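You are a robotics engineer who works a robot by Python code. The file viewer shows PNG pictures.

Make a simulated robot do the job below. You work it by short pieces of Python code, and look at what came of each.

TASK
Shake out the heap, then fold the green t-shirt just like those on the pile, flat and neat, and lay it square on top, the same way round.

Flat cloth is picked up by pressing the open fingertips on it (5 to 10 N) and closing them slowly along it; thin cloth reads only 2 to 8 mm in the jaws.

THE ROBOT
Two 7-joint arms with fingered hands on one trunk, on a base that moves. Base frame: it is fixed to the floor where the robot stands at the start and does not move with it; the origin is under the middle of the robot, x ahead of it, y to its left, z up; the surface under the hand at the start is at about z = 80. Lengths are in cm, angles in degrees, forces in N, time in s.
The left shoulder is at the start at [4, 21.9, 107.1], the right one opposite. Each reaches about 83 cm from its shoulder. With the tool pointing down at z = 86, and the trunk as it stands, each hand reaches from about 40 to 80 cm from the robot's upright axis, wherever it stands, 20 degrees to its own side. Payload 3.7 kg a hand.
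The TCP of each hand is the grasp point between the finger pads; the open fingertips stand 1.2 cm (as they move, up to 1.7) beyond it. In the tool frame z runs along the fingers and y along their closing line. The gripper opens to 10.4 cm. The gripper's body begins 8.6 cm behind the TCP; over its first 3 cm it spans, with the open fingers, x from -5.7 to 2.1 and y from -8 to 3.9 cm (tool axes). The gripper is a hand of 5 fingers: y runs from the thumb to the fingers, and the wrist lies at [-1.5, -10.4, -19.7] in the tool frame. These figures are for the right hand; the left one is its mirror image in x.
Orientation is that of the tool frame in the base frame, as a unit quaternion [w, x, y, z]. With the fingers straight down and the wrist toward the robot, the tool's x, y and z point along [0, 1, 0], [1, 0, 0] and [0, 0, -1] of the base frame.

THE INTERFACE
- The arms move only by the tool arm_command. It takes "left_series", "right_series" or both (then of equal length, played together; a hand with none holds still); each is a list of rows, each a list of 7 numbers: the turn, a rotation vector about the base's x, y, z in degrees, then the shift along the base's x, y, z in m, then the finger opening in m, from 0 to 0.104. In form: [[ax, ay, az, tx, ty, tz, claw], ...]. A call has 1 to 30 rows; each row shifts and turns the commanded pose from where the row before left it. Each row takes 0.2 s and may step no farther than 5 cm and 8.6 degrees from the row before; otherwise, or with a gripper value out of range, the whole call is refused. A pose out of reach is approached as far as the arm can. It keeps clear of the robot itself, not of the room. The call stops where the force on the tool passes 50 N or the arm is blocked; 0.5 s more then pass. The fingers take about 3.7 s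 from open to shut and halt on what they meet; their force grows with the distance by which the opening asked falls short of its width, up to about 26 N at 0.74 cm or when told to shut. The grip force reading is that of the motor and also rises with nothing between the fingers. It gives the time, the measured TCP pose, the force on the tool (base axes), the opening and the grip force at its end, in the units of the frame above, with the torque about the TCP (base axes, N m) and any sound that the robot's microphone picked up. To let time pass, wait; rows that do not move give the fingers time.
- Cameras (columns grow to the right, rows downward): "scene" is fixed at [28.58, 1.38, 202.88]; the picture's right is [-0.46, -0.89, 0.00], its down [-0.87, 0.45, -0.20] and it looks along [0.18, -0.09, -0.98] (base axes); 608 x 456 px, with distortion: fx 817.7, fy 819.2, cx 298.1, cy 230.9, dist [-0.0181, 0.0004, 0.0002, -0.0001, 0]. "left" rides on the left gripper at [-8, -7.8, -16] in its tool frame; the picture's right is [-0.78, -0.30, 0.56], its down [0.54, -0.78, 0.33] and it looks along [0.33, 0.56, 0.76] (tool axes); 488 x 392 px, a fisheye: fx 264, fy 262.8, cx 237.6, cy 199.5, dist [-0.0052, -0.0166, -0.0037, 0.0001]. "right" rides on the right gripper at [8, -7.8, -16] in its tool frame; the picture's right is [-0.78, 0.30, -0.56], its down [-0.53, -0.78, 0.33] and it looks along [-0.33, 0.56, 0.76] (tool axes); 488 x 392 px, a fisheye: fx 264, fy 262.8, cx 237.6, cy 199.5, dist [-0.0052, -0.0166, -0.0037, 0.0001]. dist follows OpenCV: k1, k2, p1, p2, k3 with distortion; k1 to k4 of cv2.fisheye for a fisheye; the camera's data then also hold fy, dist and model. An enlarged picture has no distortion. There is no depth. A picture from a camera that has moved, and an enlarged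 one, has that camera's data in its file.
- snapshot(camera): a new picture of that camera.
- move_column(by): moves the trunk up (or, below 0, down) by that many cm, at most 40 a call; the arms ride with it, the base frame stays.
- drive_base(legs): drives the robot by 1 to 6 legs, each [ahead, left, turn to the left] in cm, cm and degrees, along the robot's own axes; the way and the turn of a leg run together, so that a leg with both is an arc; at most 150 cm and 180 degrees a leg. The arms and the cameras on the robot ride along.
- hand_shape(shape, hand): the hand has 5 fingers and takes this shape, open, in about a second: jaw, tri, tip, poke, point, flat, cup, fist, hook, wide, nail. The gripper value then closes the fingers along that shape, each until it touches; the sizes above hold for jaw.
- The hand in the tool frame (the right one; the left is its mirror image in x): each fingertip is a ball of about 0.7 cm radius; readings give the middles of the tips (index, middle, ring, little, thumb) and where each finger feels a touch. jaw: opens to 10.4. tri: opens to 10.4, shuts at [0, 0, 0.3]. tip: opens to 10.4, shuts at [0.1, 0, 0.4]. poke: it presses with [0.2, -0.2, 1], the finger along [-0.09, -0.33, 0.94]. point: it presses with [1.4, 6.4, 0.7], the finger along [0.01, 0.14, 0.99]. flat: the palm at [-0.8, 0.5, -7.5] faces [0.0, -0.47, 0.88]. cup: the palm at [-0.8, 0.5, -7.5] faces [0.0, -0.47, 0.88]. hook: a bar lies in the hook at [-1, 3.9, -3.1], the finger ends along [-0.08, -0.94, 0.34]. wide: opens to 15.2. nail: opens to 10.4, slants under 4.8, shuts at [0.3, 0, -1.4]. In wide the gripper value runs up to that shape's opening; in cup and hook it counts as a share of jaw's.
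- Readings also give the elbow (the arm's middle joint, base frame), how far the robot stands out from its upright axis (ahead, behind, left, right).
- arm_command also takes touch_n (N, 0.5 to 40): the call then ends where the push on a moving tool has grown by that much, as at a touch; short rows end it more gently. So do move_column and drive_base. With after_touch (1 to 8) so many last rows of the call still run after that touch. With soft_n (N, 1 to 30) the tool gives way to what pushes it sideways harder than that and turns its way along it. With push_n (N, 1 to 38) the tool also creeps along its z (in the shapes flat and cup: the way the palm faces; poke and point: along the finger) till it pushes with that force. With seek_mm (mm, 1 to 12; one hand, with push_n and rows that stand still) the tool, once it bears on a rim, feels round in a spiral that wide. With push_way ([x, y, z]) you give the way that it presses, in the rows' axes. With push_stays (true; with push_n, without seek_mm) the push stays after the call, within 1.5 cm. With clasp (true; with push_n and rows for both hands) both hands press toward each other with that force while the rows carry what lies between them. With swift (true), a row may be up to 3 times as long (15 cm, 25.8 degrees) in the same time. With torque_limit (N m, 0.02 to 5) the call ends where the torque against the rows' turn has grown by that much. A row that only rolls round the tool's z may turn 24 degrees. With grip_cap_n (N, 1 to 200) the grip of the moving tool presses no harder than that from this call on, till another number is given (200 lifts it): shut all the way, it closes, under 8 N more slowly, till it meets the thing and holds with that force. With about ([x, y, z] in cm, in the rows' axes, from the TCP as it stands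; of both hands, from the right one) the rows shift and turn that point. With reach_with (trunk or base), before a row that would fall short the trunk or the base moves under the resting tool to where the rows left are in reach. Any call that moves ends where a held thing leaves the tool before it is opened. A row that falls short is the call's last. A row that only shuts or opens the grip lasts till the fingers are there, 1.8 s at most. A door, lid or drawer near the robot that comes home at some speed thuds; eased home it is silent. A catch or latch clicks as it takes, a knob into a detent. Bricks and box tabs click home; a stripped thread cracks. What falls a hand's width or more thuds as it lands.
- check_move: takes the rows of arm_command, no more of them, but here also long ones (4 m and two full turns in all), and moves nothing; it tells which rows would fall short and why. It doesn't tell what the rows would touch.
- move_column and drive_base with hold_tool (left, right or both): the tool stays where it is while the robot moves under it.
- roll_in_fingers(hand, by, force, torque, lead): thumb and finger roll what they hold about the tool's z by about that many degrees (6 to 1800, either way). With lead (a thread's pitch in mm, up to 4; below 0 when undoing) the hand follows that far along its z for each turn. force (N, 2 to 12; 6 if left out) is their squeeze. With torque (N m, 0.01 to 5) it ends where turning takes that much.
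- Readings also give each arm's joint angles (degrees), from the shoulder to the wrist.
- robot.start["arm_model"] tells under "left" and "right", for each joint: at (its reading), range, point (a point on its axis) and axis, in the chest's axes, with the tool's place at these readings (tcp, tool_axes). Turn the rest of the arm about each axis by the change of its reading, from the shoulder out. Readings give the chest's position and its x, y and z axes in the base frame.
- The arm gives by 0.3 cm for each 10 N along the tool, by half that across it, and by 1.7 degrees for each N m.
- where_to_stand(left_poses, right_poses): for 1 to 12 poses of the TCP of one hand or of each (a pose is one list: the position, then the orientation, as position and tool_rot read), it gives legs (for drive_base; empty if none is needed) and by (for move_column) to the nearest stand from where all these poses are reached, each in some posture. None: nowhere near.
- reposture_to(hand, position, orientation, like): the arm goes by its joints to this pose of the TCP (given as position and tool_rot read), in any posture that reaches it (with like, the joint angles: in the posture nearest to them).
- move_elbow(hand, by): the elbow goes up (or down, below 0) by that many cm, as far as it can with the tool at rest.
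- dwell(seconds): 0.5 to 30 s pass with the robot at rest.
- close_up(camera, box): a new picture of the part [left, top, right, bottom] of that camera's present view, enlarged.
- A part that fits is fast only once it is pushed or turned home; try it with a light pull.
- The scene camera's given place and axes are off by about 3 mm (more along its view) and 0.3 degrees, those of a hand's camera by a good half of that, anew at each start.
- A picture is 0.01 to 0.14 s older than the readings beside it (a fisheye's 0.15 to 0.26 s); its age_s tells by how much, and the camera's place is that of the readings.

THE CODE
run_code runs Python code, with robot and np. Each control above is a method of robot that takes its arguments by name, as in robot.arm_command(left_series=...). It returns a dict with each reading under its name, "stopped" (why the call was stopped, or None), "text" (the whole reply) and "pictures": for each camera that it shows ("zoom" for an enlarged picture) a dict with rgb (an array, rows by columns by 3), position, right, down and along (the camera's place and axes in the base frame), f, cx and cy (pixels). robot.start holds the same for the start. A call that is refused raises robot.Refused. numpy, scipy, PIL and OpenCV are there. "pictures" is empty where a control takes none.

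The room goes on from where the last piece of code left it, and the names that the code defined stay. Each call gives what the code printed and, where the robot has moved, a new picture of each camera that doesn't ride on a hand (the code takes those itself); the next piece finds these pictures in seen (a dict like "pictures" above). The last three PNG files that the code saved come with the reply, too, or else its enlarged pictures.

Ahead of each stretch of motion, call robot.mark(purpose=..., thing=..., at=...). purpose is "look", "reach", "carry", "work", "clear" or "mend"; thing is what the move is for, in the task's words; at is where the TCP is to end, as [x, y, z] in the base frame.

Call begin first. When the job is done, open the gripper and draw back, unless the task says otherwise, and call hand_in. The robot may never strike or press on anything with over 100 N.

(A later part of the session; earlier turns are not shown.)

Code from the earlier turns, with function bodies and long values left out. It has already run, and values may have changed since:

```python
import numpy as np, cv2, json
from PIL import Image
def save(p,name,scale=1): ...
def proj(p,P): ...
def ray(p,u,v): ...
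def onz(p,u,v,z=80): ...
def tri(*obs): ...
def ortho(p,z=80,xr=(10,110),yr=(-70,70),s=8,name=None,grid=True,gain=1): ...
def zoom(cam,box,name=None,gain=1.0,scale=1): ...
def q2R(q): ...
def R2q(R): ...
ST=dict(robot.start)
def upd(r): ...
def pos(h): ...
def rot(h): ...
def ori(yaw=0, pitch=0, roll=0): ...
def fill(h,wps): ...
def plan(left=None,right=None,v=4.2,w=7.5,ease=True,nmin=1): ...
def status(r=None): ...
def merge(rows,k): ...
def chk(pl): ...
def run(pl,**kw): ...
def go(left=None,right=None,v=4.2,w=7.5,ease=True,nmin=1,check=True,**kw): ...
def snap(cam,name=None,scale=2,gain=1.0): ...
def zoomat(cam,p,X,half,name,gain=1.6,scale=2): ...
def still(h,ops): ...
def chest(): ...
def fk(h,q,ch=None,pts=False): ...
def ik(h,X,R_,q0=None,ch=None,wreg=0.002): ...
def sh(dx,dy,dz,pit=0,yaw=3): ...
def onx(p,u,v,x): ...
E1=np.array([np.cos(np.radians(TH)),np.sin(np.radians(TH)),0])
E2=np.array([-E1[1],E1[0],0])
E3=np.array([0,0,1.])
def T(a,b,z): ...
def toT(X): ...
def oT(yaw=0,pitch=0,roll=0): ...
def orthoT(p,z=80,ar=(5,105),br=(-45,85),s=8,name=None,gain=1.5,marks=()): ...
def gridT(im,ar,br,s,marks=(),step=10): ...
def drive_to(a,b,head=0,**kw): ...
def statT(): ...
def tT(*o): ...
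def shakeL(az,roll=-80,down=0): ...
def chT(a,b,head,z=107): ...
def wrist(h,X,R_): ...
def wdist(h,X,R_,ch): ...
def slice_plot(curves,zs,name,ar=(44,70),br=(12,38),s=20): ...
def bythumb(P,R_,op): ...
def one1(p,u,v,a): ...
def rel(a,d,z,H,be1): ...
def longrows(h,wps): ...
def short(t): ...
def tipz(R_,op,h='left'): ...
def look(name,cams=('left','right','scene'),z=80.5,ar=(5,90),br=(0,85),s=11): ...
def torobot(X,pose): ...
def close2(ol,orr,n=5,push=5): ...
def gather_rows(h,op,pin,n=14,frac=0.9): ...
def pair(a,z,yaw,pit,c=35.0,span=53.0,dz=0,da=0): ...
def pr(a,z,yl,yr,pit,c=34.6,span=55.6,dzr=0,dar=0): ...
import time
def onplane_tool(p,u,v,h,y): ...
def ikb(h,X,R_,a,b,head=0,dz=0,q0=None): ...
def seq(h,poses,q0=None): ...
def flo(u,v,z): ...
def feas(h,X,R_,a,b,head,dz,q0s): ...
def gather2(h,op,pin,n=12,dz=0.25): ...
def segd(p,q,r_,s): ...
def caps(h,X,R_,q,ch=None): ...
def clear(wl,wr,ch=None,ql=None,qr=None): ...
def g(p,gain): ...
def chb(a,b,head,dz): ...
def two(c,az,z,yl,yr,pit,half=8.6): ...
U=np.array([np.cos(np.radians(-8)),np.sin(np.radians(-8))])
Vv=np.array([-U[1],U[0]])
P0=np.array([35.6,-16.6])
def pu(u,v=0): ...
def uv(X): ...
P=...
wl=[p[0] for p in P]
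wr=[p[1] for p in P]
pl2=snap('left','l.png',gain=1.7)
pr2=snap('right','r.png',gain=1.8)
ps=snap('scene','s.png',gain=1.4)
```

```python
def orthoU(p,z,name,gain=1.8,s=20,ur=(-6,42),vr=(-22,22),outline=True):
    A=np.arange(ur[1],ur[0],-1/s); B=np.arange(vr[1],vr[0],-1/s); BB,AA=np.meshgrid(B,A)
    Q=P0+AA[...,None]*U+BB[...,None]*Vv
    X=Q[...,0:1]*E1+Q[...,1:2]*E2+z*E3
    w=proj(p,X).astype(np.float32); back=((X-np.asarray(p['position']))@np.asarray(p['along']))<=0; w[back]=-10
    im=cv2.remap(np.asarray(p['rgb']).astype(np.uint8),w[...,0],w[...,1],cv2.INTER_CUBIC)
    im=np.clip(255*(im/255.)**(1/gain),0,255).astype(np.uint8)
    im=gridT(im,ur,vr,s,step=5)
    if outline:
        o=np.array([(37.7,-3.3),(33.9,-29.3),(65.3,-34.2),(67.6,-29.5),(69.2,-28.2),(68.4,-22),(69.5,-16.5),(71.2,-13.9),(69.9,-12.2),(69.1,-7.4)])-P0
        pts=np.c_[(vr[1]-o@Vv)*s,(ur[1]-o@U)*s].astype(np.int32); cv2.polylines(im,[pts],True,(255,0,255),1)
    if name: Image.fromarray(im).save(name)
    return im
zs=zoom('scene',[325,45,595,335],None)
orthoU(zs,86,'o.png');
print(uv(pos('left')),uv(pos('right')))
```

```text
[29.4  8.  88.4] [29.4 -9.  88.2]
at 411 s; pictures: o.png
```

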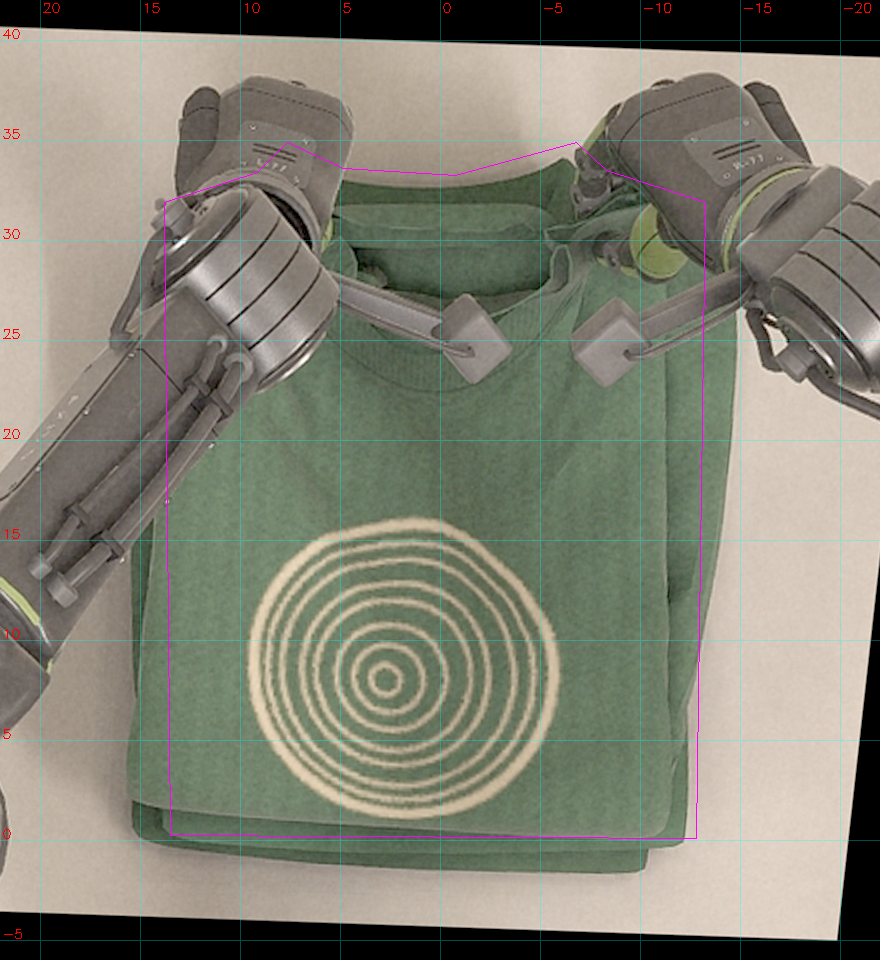

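```python
def pair2(u,z,half,op,yl=-14,yr=17,v=0.6,pit=0):
    a,b=two(pu(u,v),82,z,yl,yr,pit,half=half); return (a[0],a[1],op),(b[0],b[1],op)
P=[pair2(29.8,85.9,8.6,0)]
robot.mark(purpose='carry',thing='folded green t-shirt',at=P[0][0][0].round(1).tolist())
Q=[pair2(30.6,85.8,8.6,1.8),pair2(31.6,85.6,8.7,3.4),pair2(34,85.3,9.6,3.6,pit=3),pair2(36.3,85.3,10.6,3.6,pit=8),pair2(36,89,11,3.6,pit=10)]
print(robot.check_move(left_series=longrows('left',[p[0] for p in P+Q]),right_series=longrows('right',[p[1] for p in P+Q]))['text'])
for p in P+Q: print(ik('left',p[0][0],p[0][1]),ik('right',p[1][0],p[1][1]))
```

```text
left hand would fall short: row 5 (row 5: the arm is stretched; short by 2.3 cm and 4.0 degrees; another posture of the arm reaches the last pose; with reach_with the robot looks for a place from which the rows are in reach)
right hand would fall short: row 4, 5 (row 4: joint 7 at its end (1 is at the shoulder); short by 1.0 cm and 1.0 degrees; another posture of the arm reaches the last pose; with reach_with the robot looks for a place from which the rows are in reach)
left fingertips at the last pose, as now bent (base frame): [[66.9, -33.0, 88.8], [68.2, -31.5, 88.8], [68.8, -29.9, 89.1], [69.5, -28.7, 90.3], [66.1, -31.3, 88.8]]
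right fingertips at the last pose, as now bent (base frame): [[58.4, -51.0, 88.6], [58.0, -52.6, 88.6], [57.1, -54.2, 88.8], [56.9, -55.6, 90.1], [56.7, -50.9, 88.7]]
(array([  80.,   12., -107.,   46.,   76.,  -35.,   32.]), 0.0, 0.0) (array([  80.,   10., -111.,   44.,  -99.,   33., -151.]), 0.0, 0.0)
(array([  79.,   11., -105.,   41.,   79.,  -35.,   27.]), 0.0, 0.0) (array([  79.,    8., -109.,   39.,  -96.,   34., -156.]), 0.0, 0.0)
(array([  77.,    8., -103.,   33.,   82.,  -36.,   20.]), 0.0, 0.0) (array([  77.,    5., -106.,   31.,  -92.,   34., -164.]), 0.0, 0.0)
(array([ 74.,   0., -94.,  15.,  89., -33.,   1.]), 0.01, 0.0) (array([  75.,    3., -104.,   23.,  -90.,   30., -170.]), 0.42, 1.3)
(array([ 72.,  -2., -93.,   8.,  96., -26.,  -9.]), 0.53, 1.0) (array([  74.,    3., -105.,   22.,  -90.,   23., -170.]), 0.92, 2.5)
(array([ 77.,   9., -99.,  29.,  83., -27.,  14.]), 0.0, 0.0) (array([  78.,    7., -103.,   28.,  -90.,   26., -170.]), 0.05, 0.1)
at 411 s; pictures: scene
```

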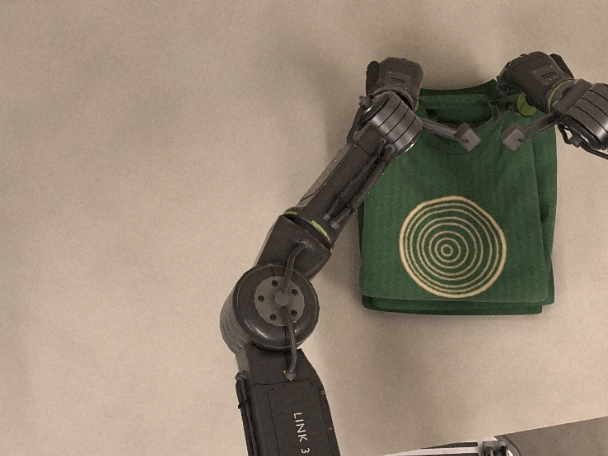

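```python
robot.mark(purpose='carry',thing='folded green t-shirt',at=pos('left').round(1).tolist())
t0=time.time(); r=robot.move_column(by=-15,hold_tool='both'); upd(r); statT(); print(time.time()-t0,[l for l in r['text'].split('\n') if 'cut' in l or 'bump' in l or 'sound' in l])
print(uv(pos('left')),uv(pos('right')))
Q=[pair2(30.6,85.8,8.6,1.8,yl=-12,yr=15),pair2(31.6,85.6,8.7,3.4,yl=-10,yr=12,pit=3),pair2(34,85.6,9.6,3.6,yl=-6,yr=7,pit=10),pair2(36.5,85.8,10.6,3.6,yl=-4,yr=4,pit=16),pair2(35.5,90,11,3.6,yl=-4,yr=4,pit=14)]
print(robot.check_move(left_series=longrows('left',[p[0] for p in P+Q]),right_series=longrows('right',[p[1] for p in P+Q]))['text'])
```

```text
t 413.2 stopped None base [ -3.   -11.73] -7.4 chest z 107.18
  left [ 65.8  -12.79  88.44] F [-0.7  0.1  0.1] op 0.65 g 25.8 q [97.7, 17.5, -103.7, 58.5, 84.3, -51.0, 30.5]
  right [ 63.41 -29.57  88.28] F [-0.5 -0.3  0.2] op 0.68 g 25.9 q [98.7, 18.6, -106.0, 59.0, -91.6, 48.6, -153.3]
96.75612592697144 []
[29.4  8.  88.4] [29.3 -9.  88.3]
every row is in reach
left fingertips at the last pose, as now bent (base frame): [[66.8, -32.7, 89.9], [67.8, -31.0, 89.9], [68.1, -29.3, 90.1], [68.5, -28.0, 91.4], [65.7, -31.2, 89.8]]
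right fingertips at the last pose, as now bent (base frame): [[58.0, -51.2, 89.7], [57.3, -52.7, 89.7], [56.0, -54.1, 89.8], [55.4, -55.3, 91.1], [56.4, -50.8, 89.6]]
at 414 s; pictures: scene
```

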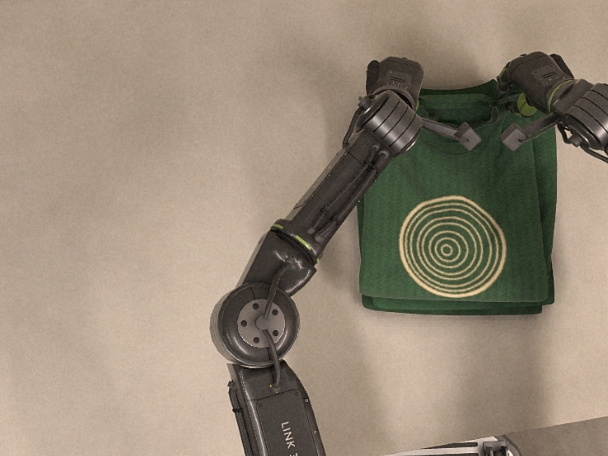

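```python
print(tT((pl2,693,208),(ps,987,160)))
print(tT((pl2,693,208),(pr2,412,380),(ps,987,160)))
pl3=snap('left'); zz=zoomat('left',pl3,T(*pu(31,-3),84),75,'z5.png',gain=1.9)
```

```text
(array([ 68.53, -28.24,  84.67]), array([0.39, 0.39]))
(array([ 66.74, -26.37,  87.77]), array([0.59, 0.96, 1.01]))
at 417 s; pictures: z5.png
```

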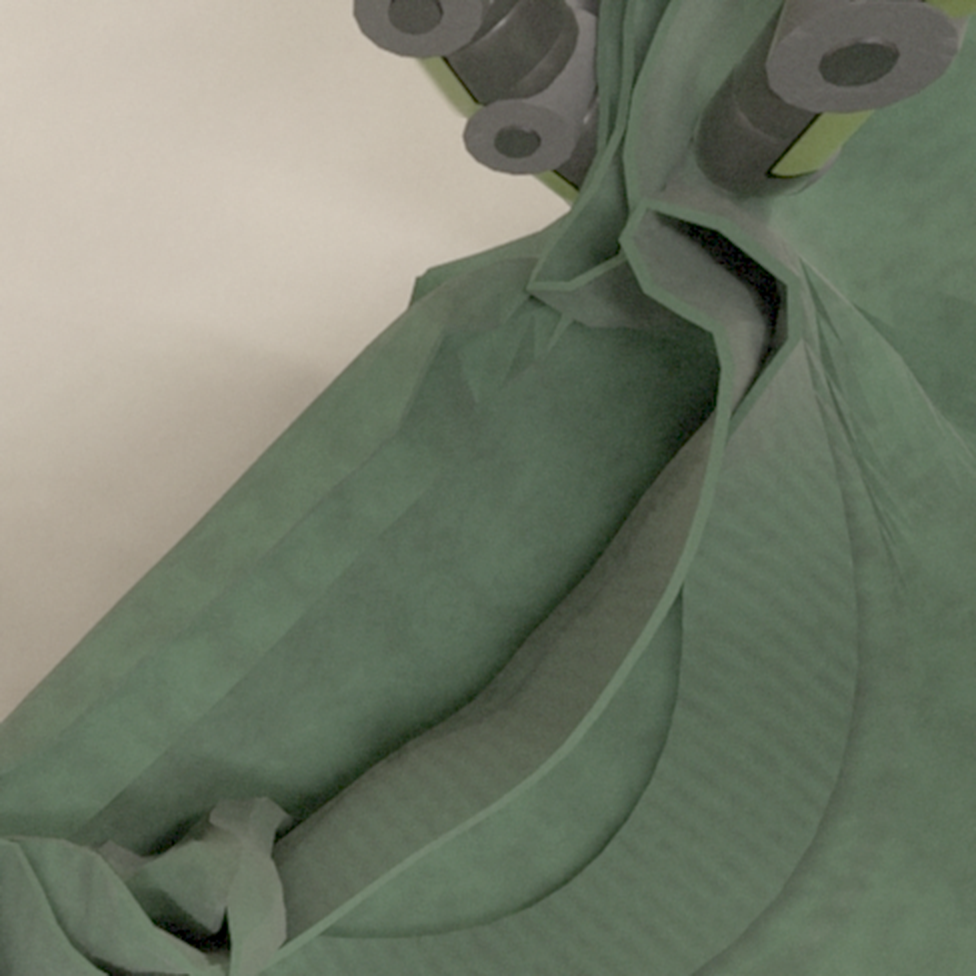

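```python
P=[pair2(29.8,86.3,8.6,0)]
robot.mark(purpose='carry',thing='folded green t-shirt',at=P[0][0][0].round(1).tolist())
r=go(left=[p[0] for p in P],right=[p[1] for p in P],v=0.9,w=4); statT()
Q=[pair2(30.6,86.2,8.6,1.8,yl=-12,yr=15),pair2(31.6,86.0,8.7,3.4,yl=-10,yr=12,pit=3),pair2(34,85.9,9.6,3.6,yl=-6,yr=7,pit=10),pair2(36.5,86.0,10.6,3.6,yl=-4,yr=4,pit=16),pair2(35.5,90,11.5,3.6,yl=-4,yr=4,pit=14),pair2(30,95,14,4,yl=-8,yr=8,pit=5)]
robot.mark(purpose='clear',thing='folded green t-shirt',at=Q[-1][0][0].round(1).tolist())
r=go(left=[p[0] for p in Q[:2]],right=[p[1] for p in Q[:2]],v=0.35,w=4,ease=False)
r=go(left=[p[0] for p in Q[2:]],right=[p[1] for p in Q[2:]],v=1.5,w=4); statT()
pl2=snap('left','l.png',gain=1.7); pr2=snap('right','r.png',gain=1.8)
zs=zoom('scene',[325,45,595,335],None); orthoU(zs,86,'o.png');
```

```text
rows=5 wall=69.3
t 419.0 stopped None base [ -3.   -11.74] -7.4 chest z 107.26
  left [ 66.38 -11.71  86.5 ] F [-0.7 -2.1  3.2] op 0.65 g 26.0 q [95.8, 18.1, -104.3, 58.0, 82.3, -49.2, 32.0]
  right [ 63.96 -28.75  86.1 ] F [-0.4 -0.4  1.6] op 0.68 g 25.4 q [96.5, 15.9, -107.2, 56.3, -93.4, 47.2, -150.7]
rows=6 wall=96.1
rows=14 wall=120.8
t 424.7 stopped None base [ -3.   -11.73] -7.4 chest z 107.12
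  left [67.32 -6.31 94.82] F [ 0.1  0.2 -0.1] op 3.95 g 0.1 q [105.1, 26.4, -105.4, 65.8, 81.6, -52.1, 37.6]
  right [ 63.55 -34.05  94.79] F [-0.1 -0.   0.3] op 3.93 g 0.0 q [106.7, 24.3, -108.5, 66.1, -98.0, 50.9, -138.4]
at 425 s; pictures: scene, l.png, r.png, o.png
```

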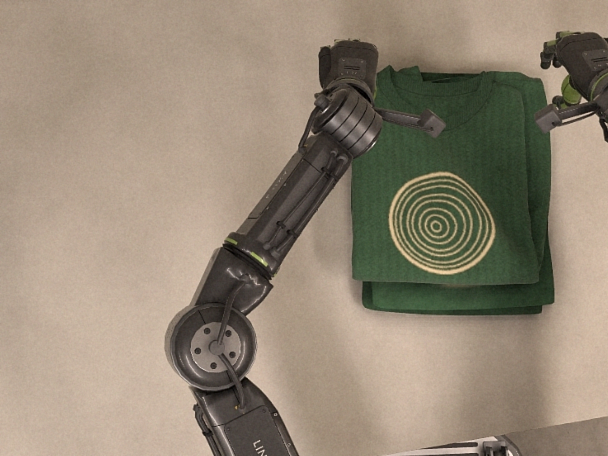

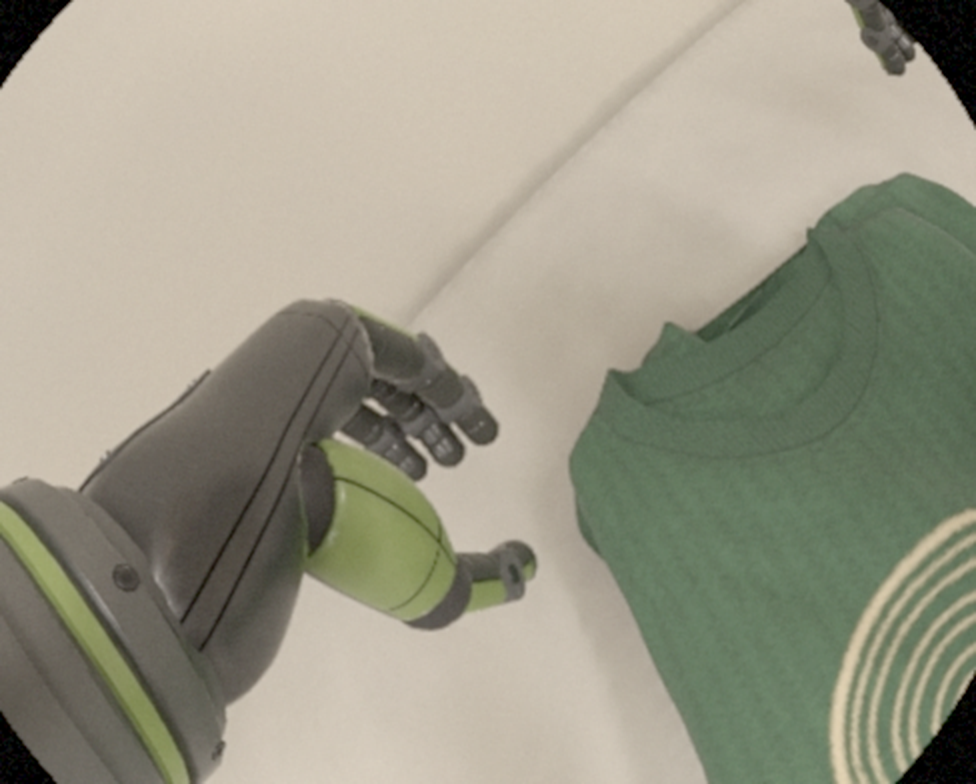

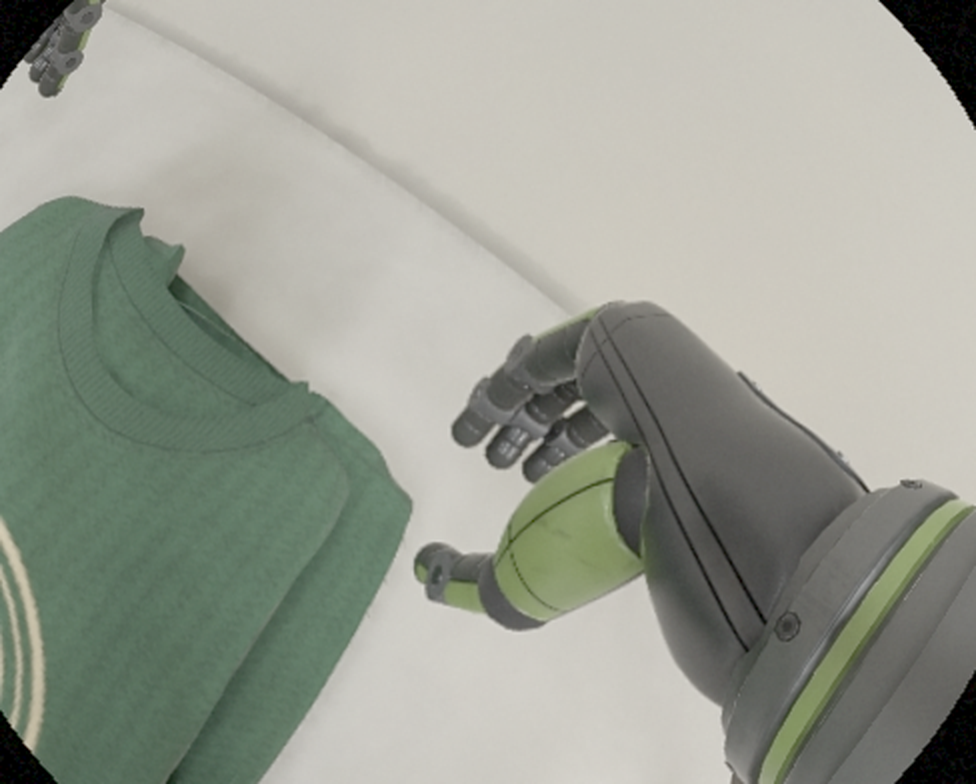

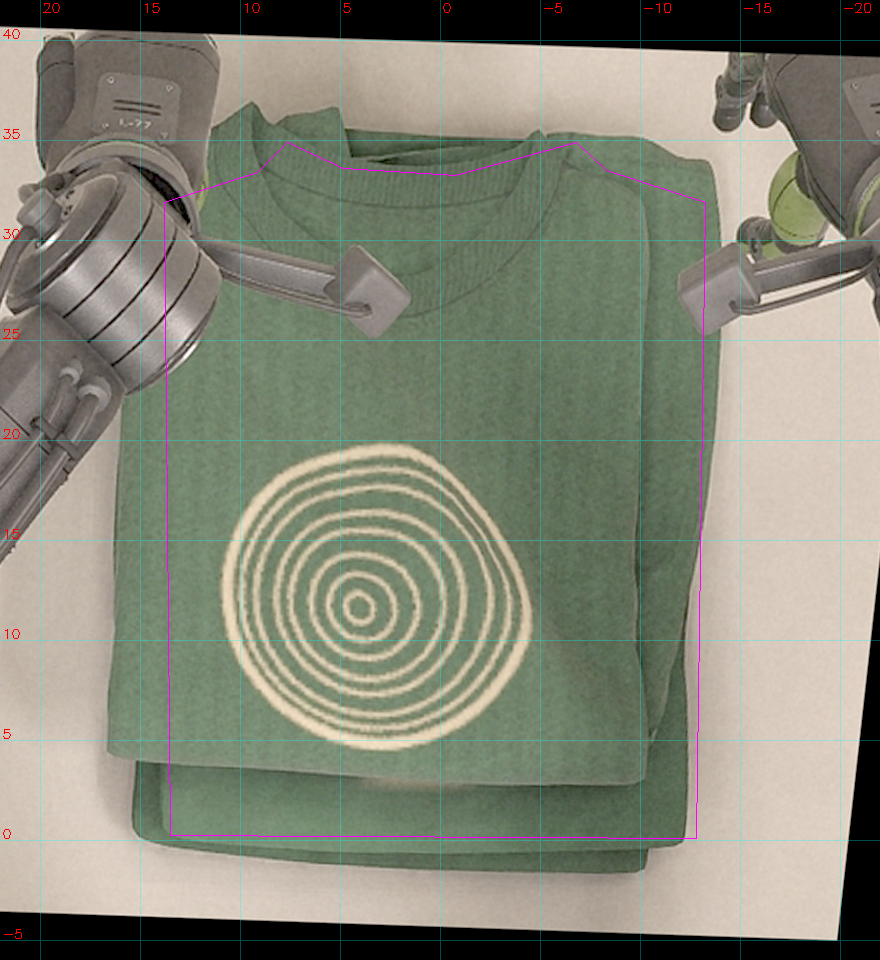

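```python
ps=snap('scene','s.png',gain=1.4)
zl=zoom('left',[240,40,488,392],None); zr=zoom('right',[0,60,260,392],None)
a=orthoU(zl,86,None,s=16); b=orthoU(zr,86,None,s=16)
Image.fromarray(np.hstack([a,b])).save('o.png')
for nm,l,rr,s_ in [('collar tip L',(611,370),(143,208),(778,133)),('collar tip R',(808,230),(307,381),(975,143)),('hem corner R',(905,174),(412,505),(1083,158)),('neck front',(790,442),(105,425),(878,265))]:
    X,e=tT((pl2,*l),(pr2,*rr)); X2,e2=tT((pl2,*l),(pr2,*rr),(ps,*s_)); print(nm,uv(T(*X)),e,uv(T(*X2)),e2)
```

```text
collar tip L [36.8  8.3 86.3] [0.03 0.03] [37.3  8.9 85.4] [0.55 0.15 0.63]
collar tip R [35.7 -6.1 85.6] [0.08 0.08] [35.6 -5.9 85.6] [0.11 0.24 0.33]
hem corner R [ 34.2 -15.   84.7] [0.07 0.07] [ 33.9 -14.3  85.4] [0.17 0.46 0.56]
neck front [29.   2.4 78.4] [0.59 0.59] [28.4  2.  79.7] [1.03 0.34 0.77]
at 425 s; pictures: s.png, o.png
```

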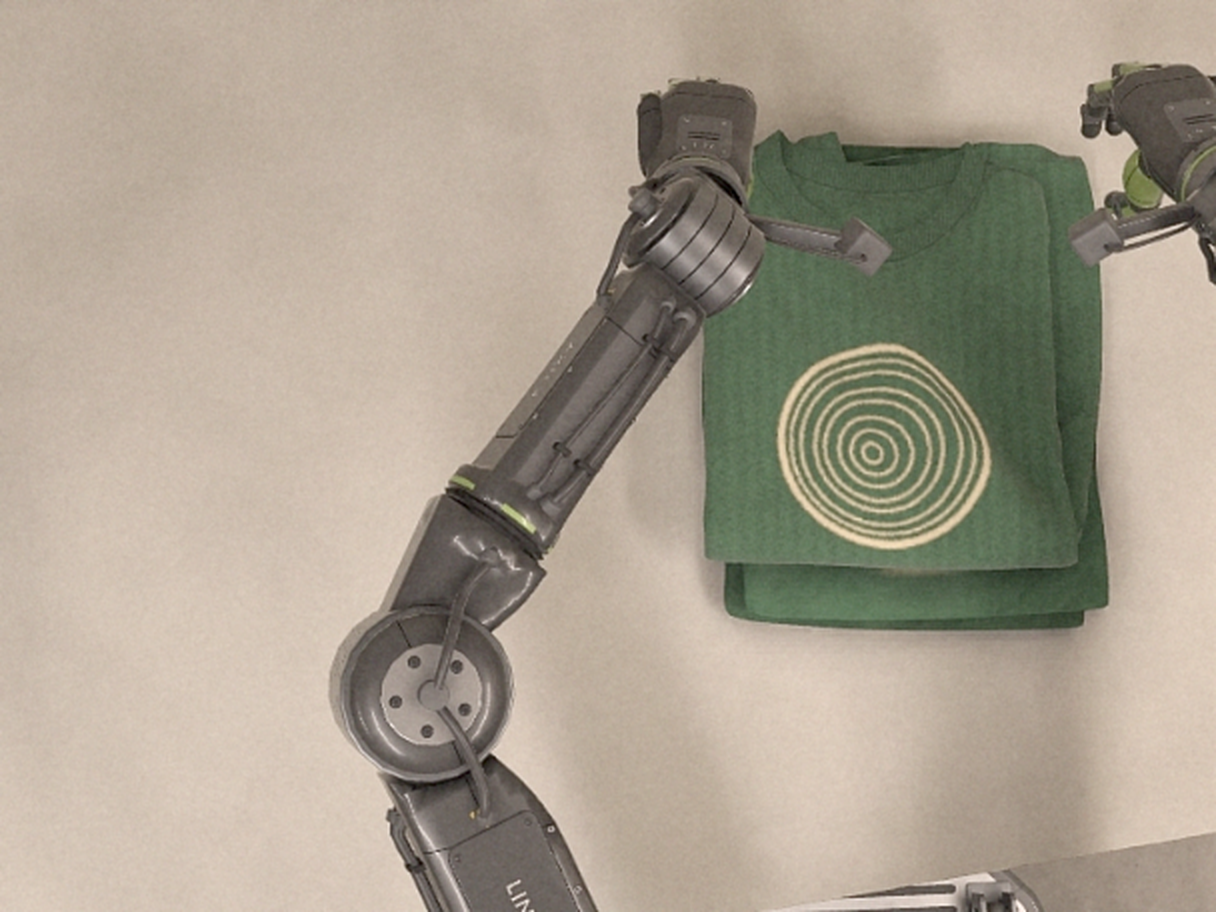

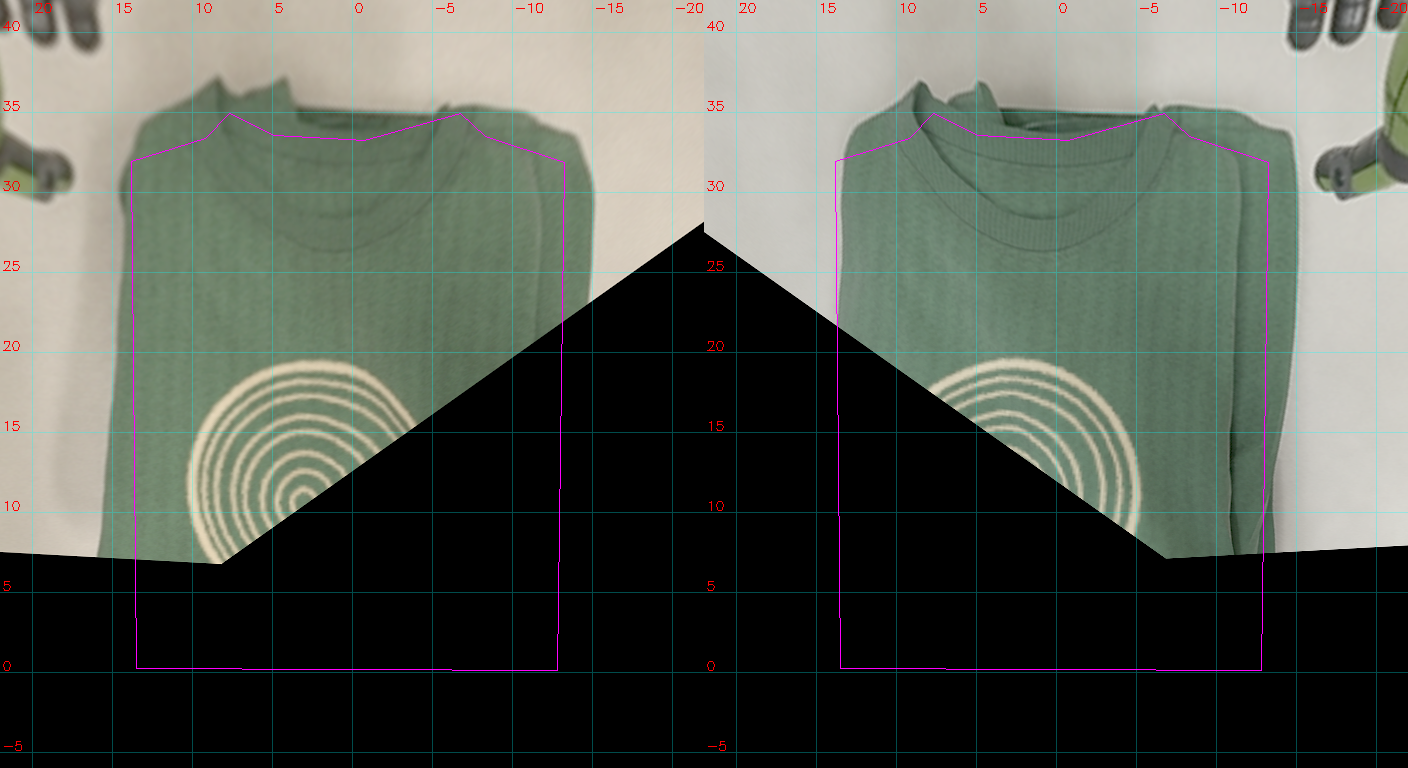

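```python
def PU(u,v,z): q=pu(u,v); return T(q[0],q[1],z)
op=4.0
RL=oT(-8-10,7); RR=oT(-8+10,7)
wl=[(PU(18,13,95),oT(-17,6),op),(PU(4.6,11.5,90.5),RL,op)]; wr=[(PU(18,-10.5,95),oT(1,6),op),(PU(3.8,-7.3,90.5),RR,op)]
clear(wl,wr)
robot.mark(purpose='mend',thing='folded green t-shirt',at=wl[-1][0].round(1).tolist())
r=go(left=wl,right=wr,v=3.2,w=5); statT()
pl2=snap('left','l.png',gain=1.7); pr2=snap('right','r.png',gain=1.8); ps=snap('scene')
zl=zoom('left',[200,60,488,392],None); zr=zoom('right',[0,60,290,392],None)
a=orthoU(zl,86,None,s=16); b=orthoU(zr,86,None,s=16)
Image.fromarray(np.hstack([a,b])).save('o.png')
```

```text
[55. -6. 95.] [ 52. -30.  95.] 0.0 0.0 [(np.float64(7.1), 'cam', 'cam'), (np.float64(14.1), 'palm', 'cam')] qL [ 40. 102. -60.] qR [ 35. 101.  59.]
[42. -6. 90.] [ 38. -24.  90.] 0.0 0.0 [(np.float64(2.9), 'cam', 'cam'), (np.float64(9.7), 'cam', 'palm')] qL [ 48. 133. -71.] qR [ 36. 132.  74.]
rows=11 wall=6.8
t 427.9 stopped None base [ -3.   -11.73] -7.4 chest z 107.19
  left [41.79 -5.88 90.5 ] F [-0.2 -0.2  0. ] op 3.95 g 0.0 q [112.5, 46.7, -111.0, 133.4, 52.7, -68.2, 86.9]
  right [ 38.35 -24.31  90.48] F [-0.4 -0.1 -0.1] op 3.93 g 0.0 q [116.1, 34.0, -113.3, 131.7, -125.1, 70.4, -81.7]
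at 428 s; pictures: scene, l.png, r.png, o.png
```

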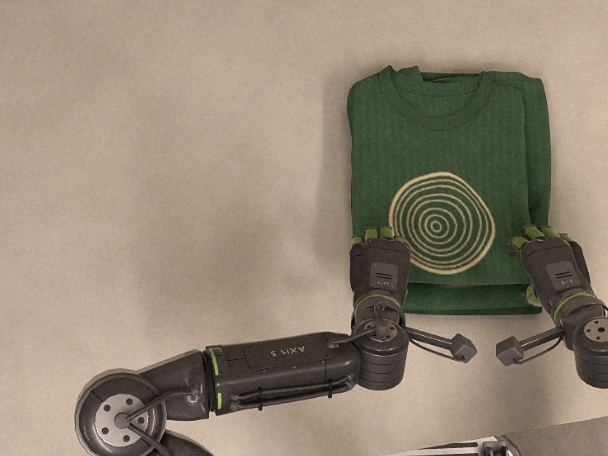

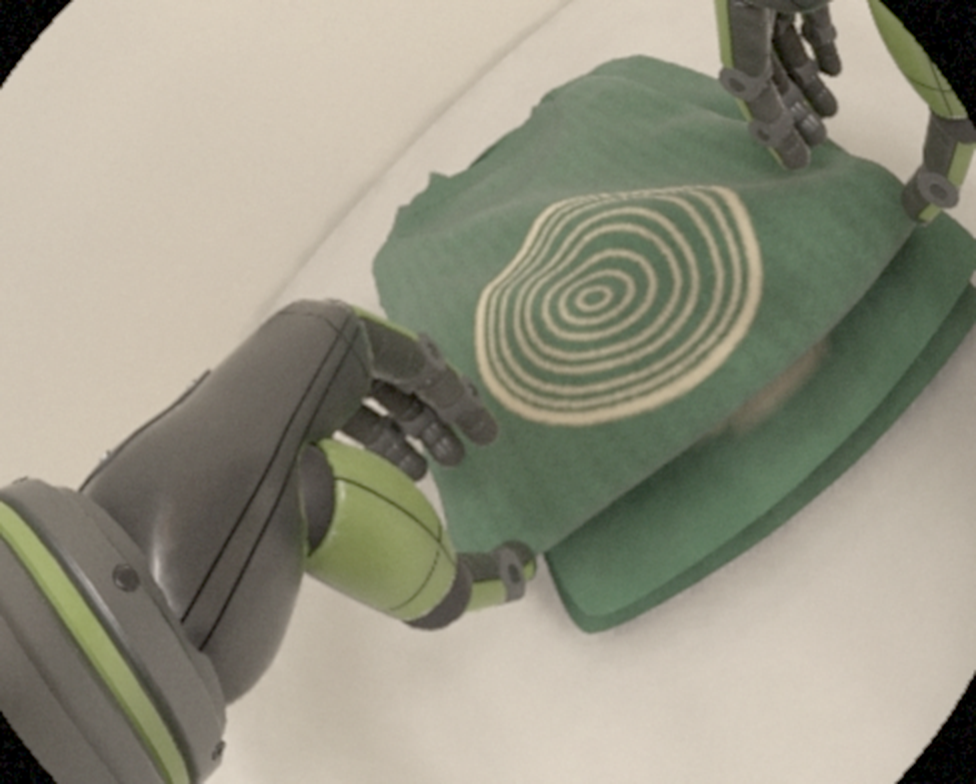

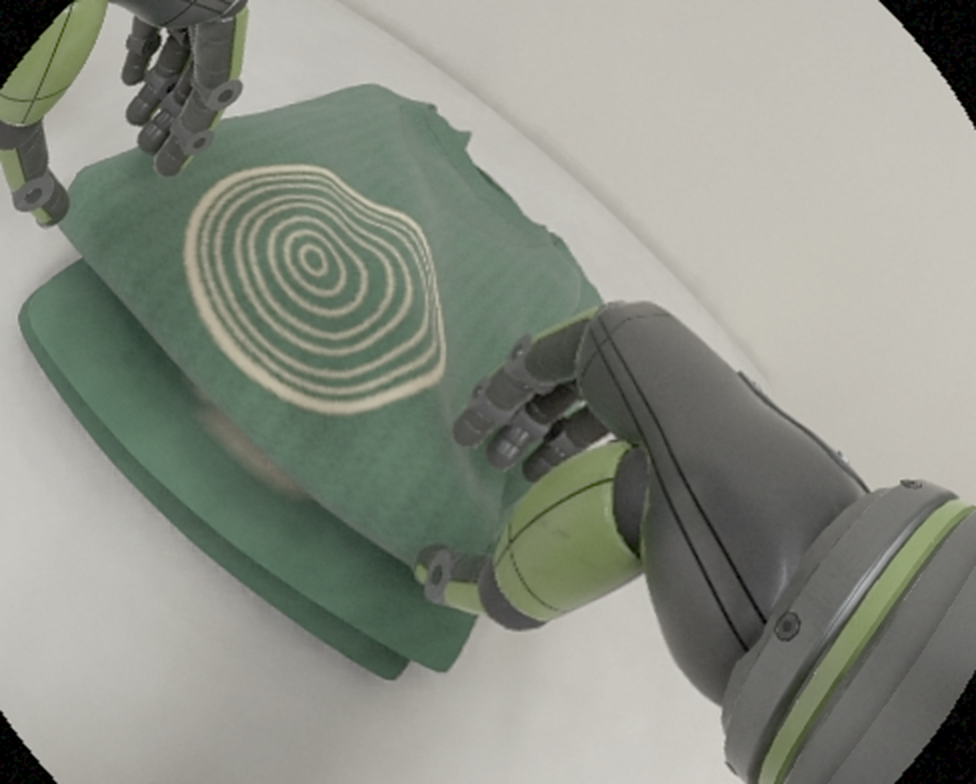

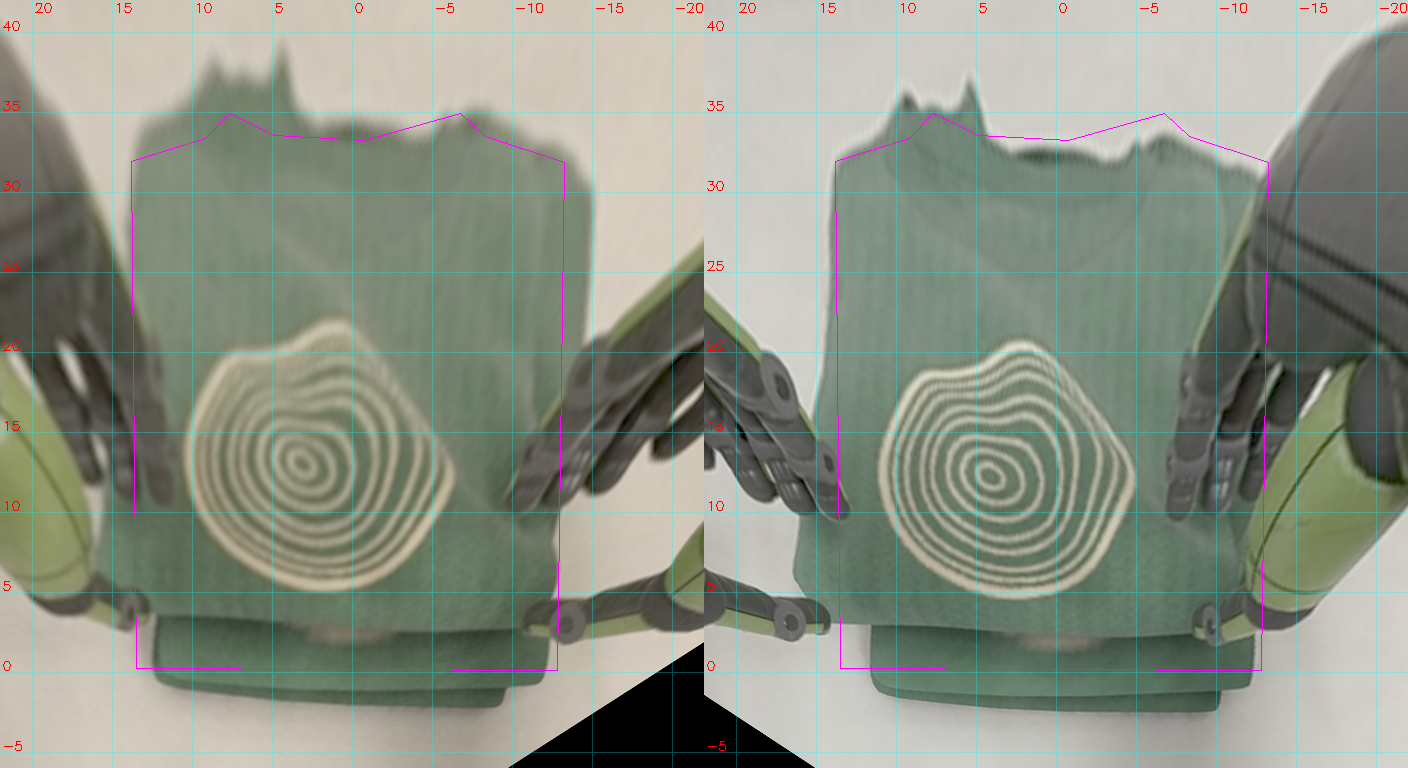

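```python
zs=zoom('scene',[325,45,595,335],None); orthoU(zs,86,'o.png')
print(uv(pos('left')),uv(pos('right')),pos('left'),pos('right'))
```

```text
[ 4.6 11.5 90.5] [ 3.8 -7.3 90.5] [ 38.09 -18.17  90.5 ] [ 29.26 -34.72  90.48]
at 428 s; pictures: o.png
```

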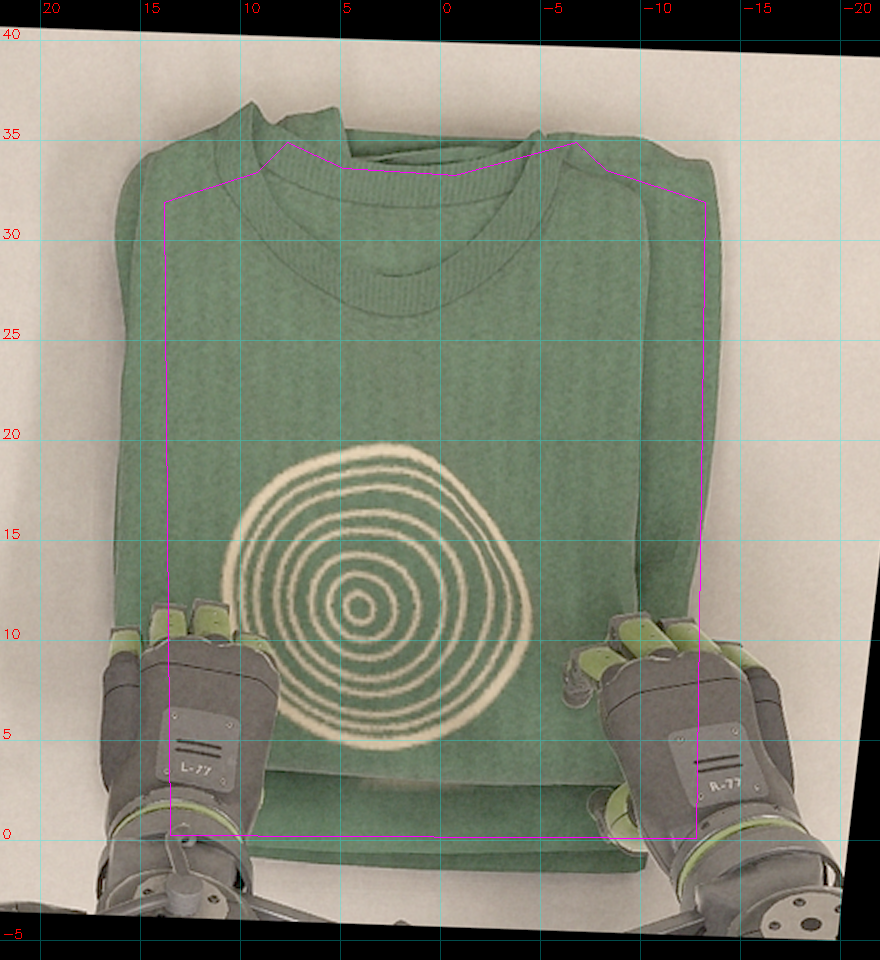

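```python
pl_=snap('left','l.png'); pr_=snap('right','r.png')
a=orthoU(pl_,85.5,None,ur=(-6,16),vr=(-22,22)); b=orthoU(pr_,85.5,None,ur=(-6,16),vr=(-22,22))
Image.fromarray(np.vstack([a,b])).save('o.png')
print(ST.keys() if isinstance(ST,dict) else ST)
print(ST['text'] if 'text' in ST else '')
```

```text
dict_keys(['stopped', 'text', 't', 'left_position', 'left_tool_rot', 'left_contact_force', 'left_wrist_torque', 'left_opening', 'left_grasp_force', 'left_shape', 'left_fingertips', 'left_joint angles', 'left_elbow', 'right_position', 'right_tool_rot', 'right_contact_force', 'right_wrist_torque', 'right_opening', 'right_grasp_force', 'right_shape', 'right_fingertips', 'right_joint angles', 'right_elbow', 'trunk travel left (down, up)', 'robot x, y, heading', 'stands out', 'chest position', 'chest axes', 'pictures', 'arm_model', "right joints allow a turn about the tool's z of", 'stopped in row 6 (right hand)', 'left_mean force', 'right_mean force', 'stopped in row 3 (right hand)', "left joints allow a turn about the tool's z of", 'cut short', 'a touch in row 5; it went on from row 7', 'stopped in row 4 (left hand)', 'right_touch', 'stopped in row 5 (right hand)', 'stopped in row 6 (left hand)', 'left hand out of reach, approached as far as the arm can'])
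t: 427.9
left_position: [38.09, -18.17, 90.5]
left_tool_rot: [0.055, 0.888, 0.455, 0.028]
left_contact_force: [-0.2, -0.1, 0.0]
left_wrist_torque: [0.01, -0.04, 0.03]
left_opening: 3.95
left_grasp_force: 0.0
left_shape: jaw
left_fingertips: [[-0.62, 2.69, 0.45], [1.01, 2.61, 0.35], [2.8, 2.69, 0.02], [4.29, 2.85, -1.14], [0.02, -2.62, 0.25]]
left_joint angles: [112.5, 46.7, -111.0, 133.4, 52.7, -68.2, 86.9]
left_elbow: [35.29, 18.3, 115.38]
right_position: [29.26, -34.72, 90.48]
right_tool_rot: [0.046, 0.796, 0.603, 0.034]
right_contact_force: [-0.4, 0.0, -0.1]
right_wrist_torque: [-0.01, -0.05, 0.0]
right_opening: 3.93
right_grasp_force: 0.0
right_shape: jaw
right_fingertips: [[0.53, 2.65, 0.44], [-1.13, 2.68, 0.42], [-2.79, 2.69, 0.03], [-4.23, 2.91, -1.26], [-0.03, -2.78, 0.32]]
right_joint angles: [116.1, 34.0, -113.3, 131.7, -125.1, 70.4, -81.7]
right_elbow: [3.49, -57.2, 118.5]
left joints allow a turn about the tool's z of: [230.0, -100.0]
right joints allow a turn about the tool's z of: [300.0, -50.0]
trunk travel left (down, up): [-30.9, 16.2]
robot x, y, heading: [-6.39, -10.28, -24.9]
stands out: [50.0, 39.0, 51.0, 45.0]
chest position: [-6.28, -10.41, 107.19]
chest axes: [[0.9054, -0.4245, -0.0015], [0.4245, 0.9054, -0.0004], [0.0015, -0.0003, 1.0]]
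at 428 s; pictures: l.png, r.png, o.png
```

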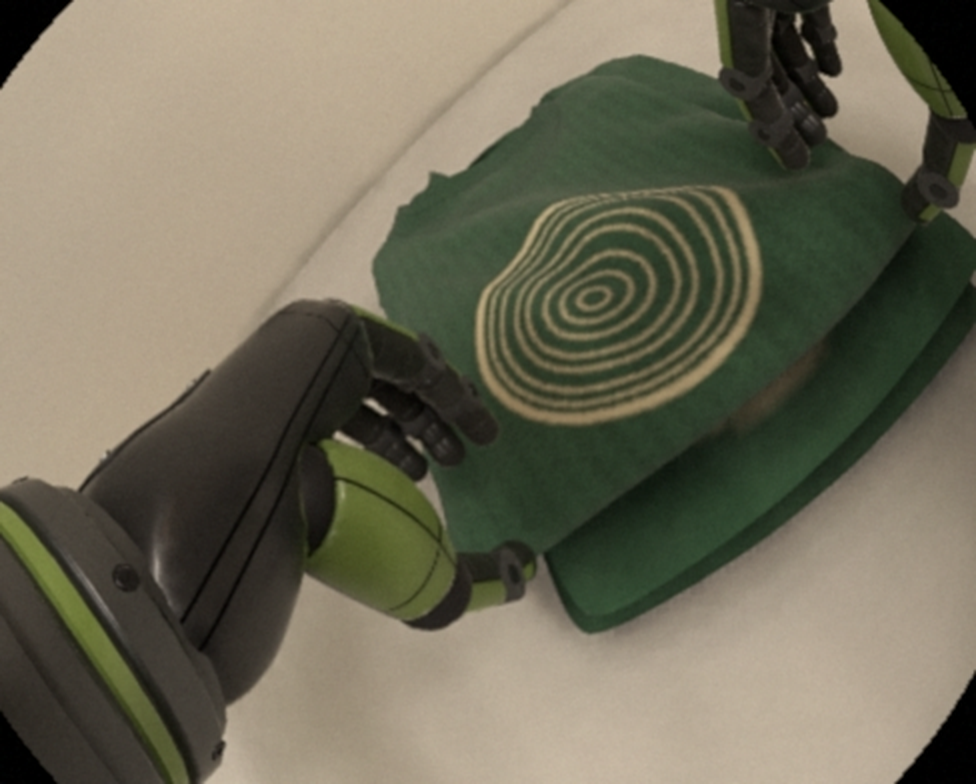

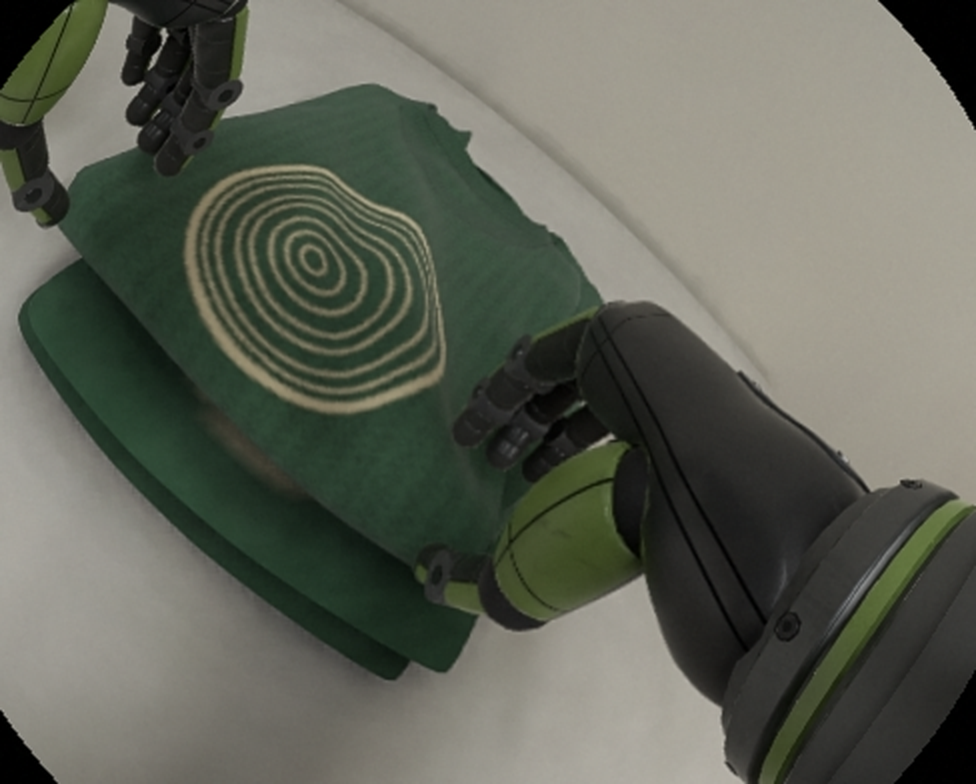

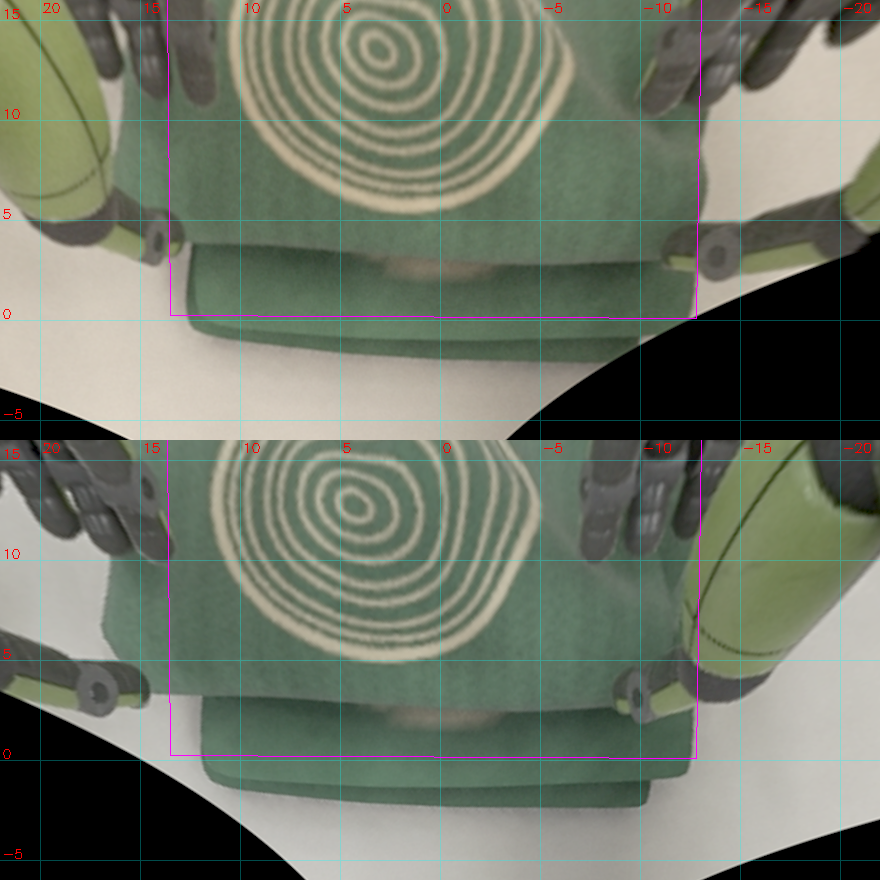

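```python
RL=oT(-18,19); RR=oT(2,19)
def by_th(u,v,z,R_,op): return PU(u,v,z)-R_.apply([0,-(op/2+0.72),0.3])
op=3.2
pL=by_th(2.35,12.0,85.4,RL,op); pR=by_th(1.2,-7.8,85.4,RR,op)
print(uv(pL),uv(pR))
for h,p,R_ in (('left',pL,RL),('right',pR,RR)):
    tips=np.array(ST[h+'_fingertips']); tips[:4,1]-=0.4; tips[4,1]+=0.4
    print(h,[np.round(uv(p+R_.apply(t)),1).tolist() for t in tips])
wl=[(pL+np.array([0,0,2.0]),RL,op),(pL,RL,op)]; wr=[(pR+np.array([0,0,2.0]),RR,op),(pR,RR,op)]
print(chk(plan(wl,wr,v=1.2,w=4)))
print(clear(wl[-1],wr[-1]))
```

```text
[ 4.4 11.6 86.4] [ 3.3 -7.4 86.4]
left [[6.6, 10.6, 86.8], [6.8, 12.3, 86.8], [7.0, 14.0, 87.2], [7.1, 15.5, 88.3], [2.4, 12.0, 85.5]]
right [[5.4, -6.5, 86.8], [5.7, -8.2, 86.8], [5.9, -9.8, 87.2], [5.9, -11.3, 88.4], [1.2, -7.8, 85.4]]
every row is in reach
left fingertips at the last pose, as now bent (base frame): [[39.7, -20.0, 86.9], [40.7, -18.5, 86.9], [41.6, -17.1, 87.3], [42.3, -15.8, 88.5], [35.9, -16.5, 85.2]]
right fingertips at the last pose, as now bent (base frame): [[31.4, -34.8, 86.9], [31.0, -36.5, 86.9], [30.4, -38.1, 87.3], [29.8, -39.4, 88.5], [26.2, -34.0, 85.2]]
Traceback (most recent call last):
  File "code168", line 11, in <module>
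    print(clear(wl[-1],wr[-1]))
          ~~~~~^^^^^^^^^^^^^^^
  File "code142", line 10, in clear
    ql,el,_=ik('left',a[0],a[1],q0=ql,ch=ch); qr,er,_=ik('right',b[0],b[1],q0=qr,ch=ch)
            ~~^^^^^^^^^^^^^^^^^^^^^^^^^^^^^^
  File "code18", line 17, in ik
    Rm=R_.as_matrix()
       ^^^^^^^^^^^^
AttributeError: 'numpy.float64' object has no attribute 'as_matrix'
at 428 s; pictures: scene
```

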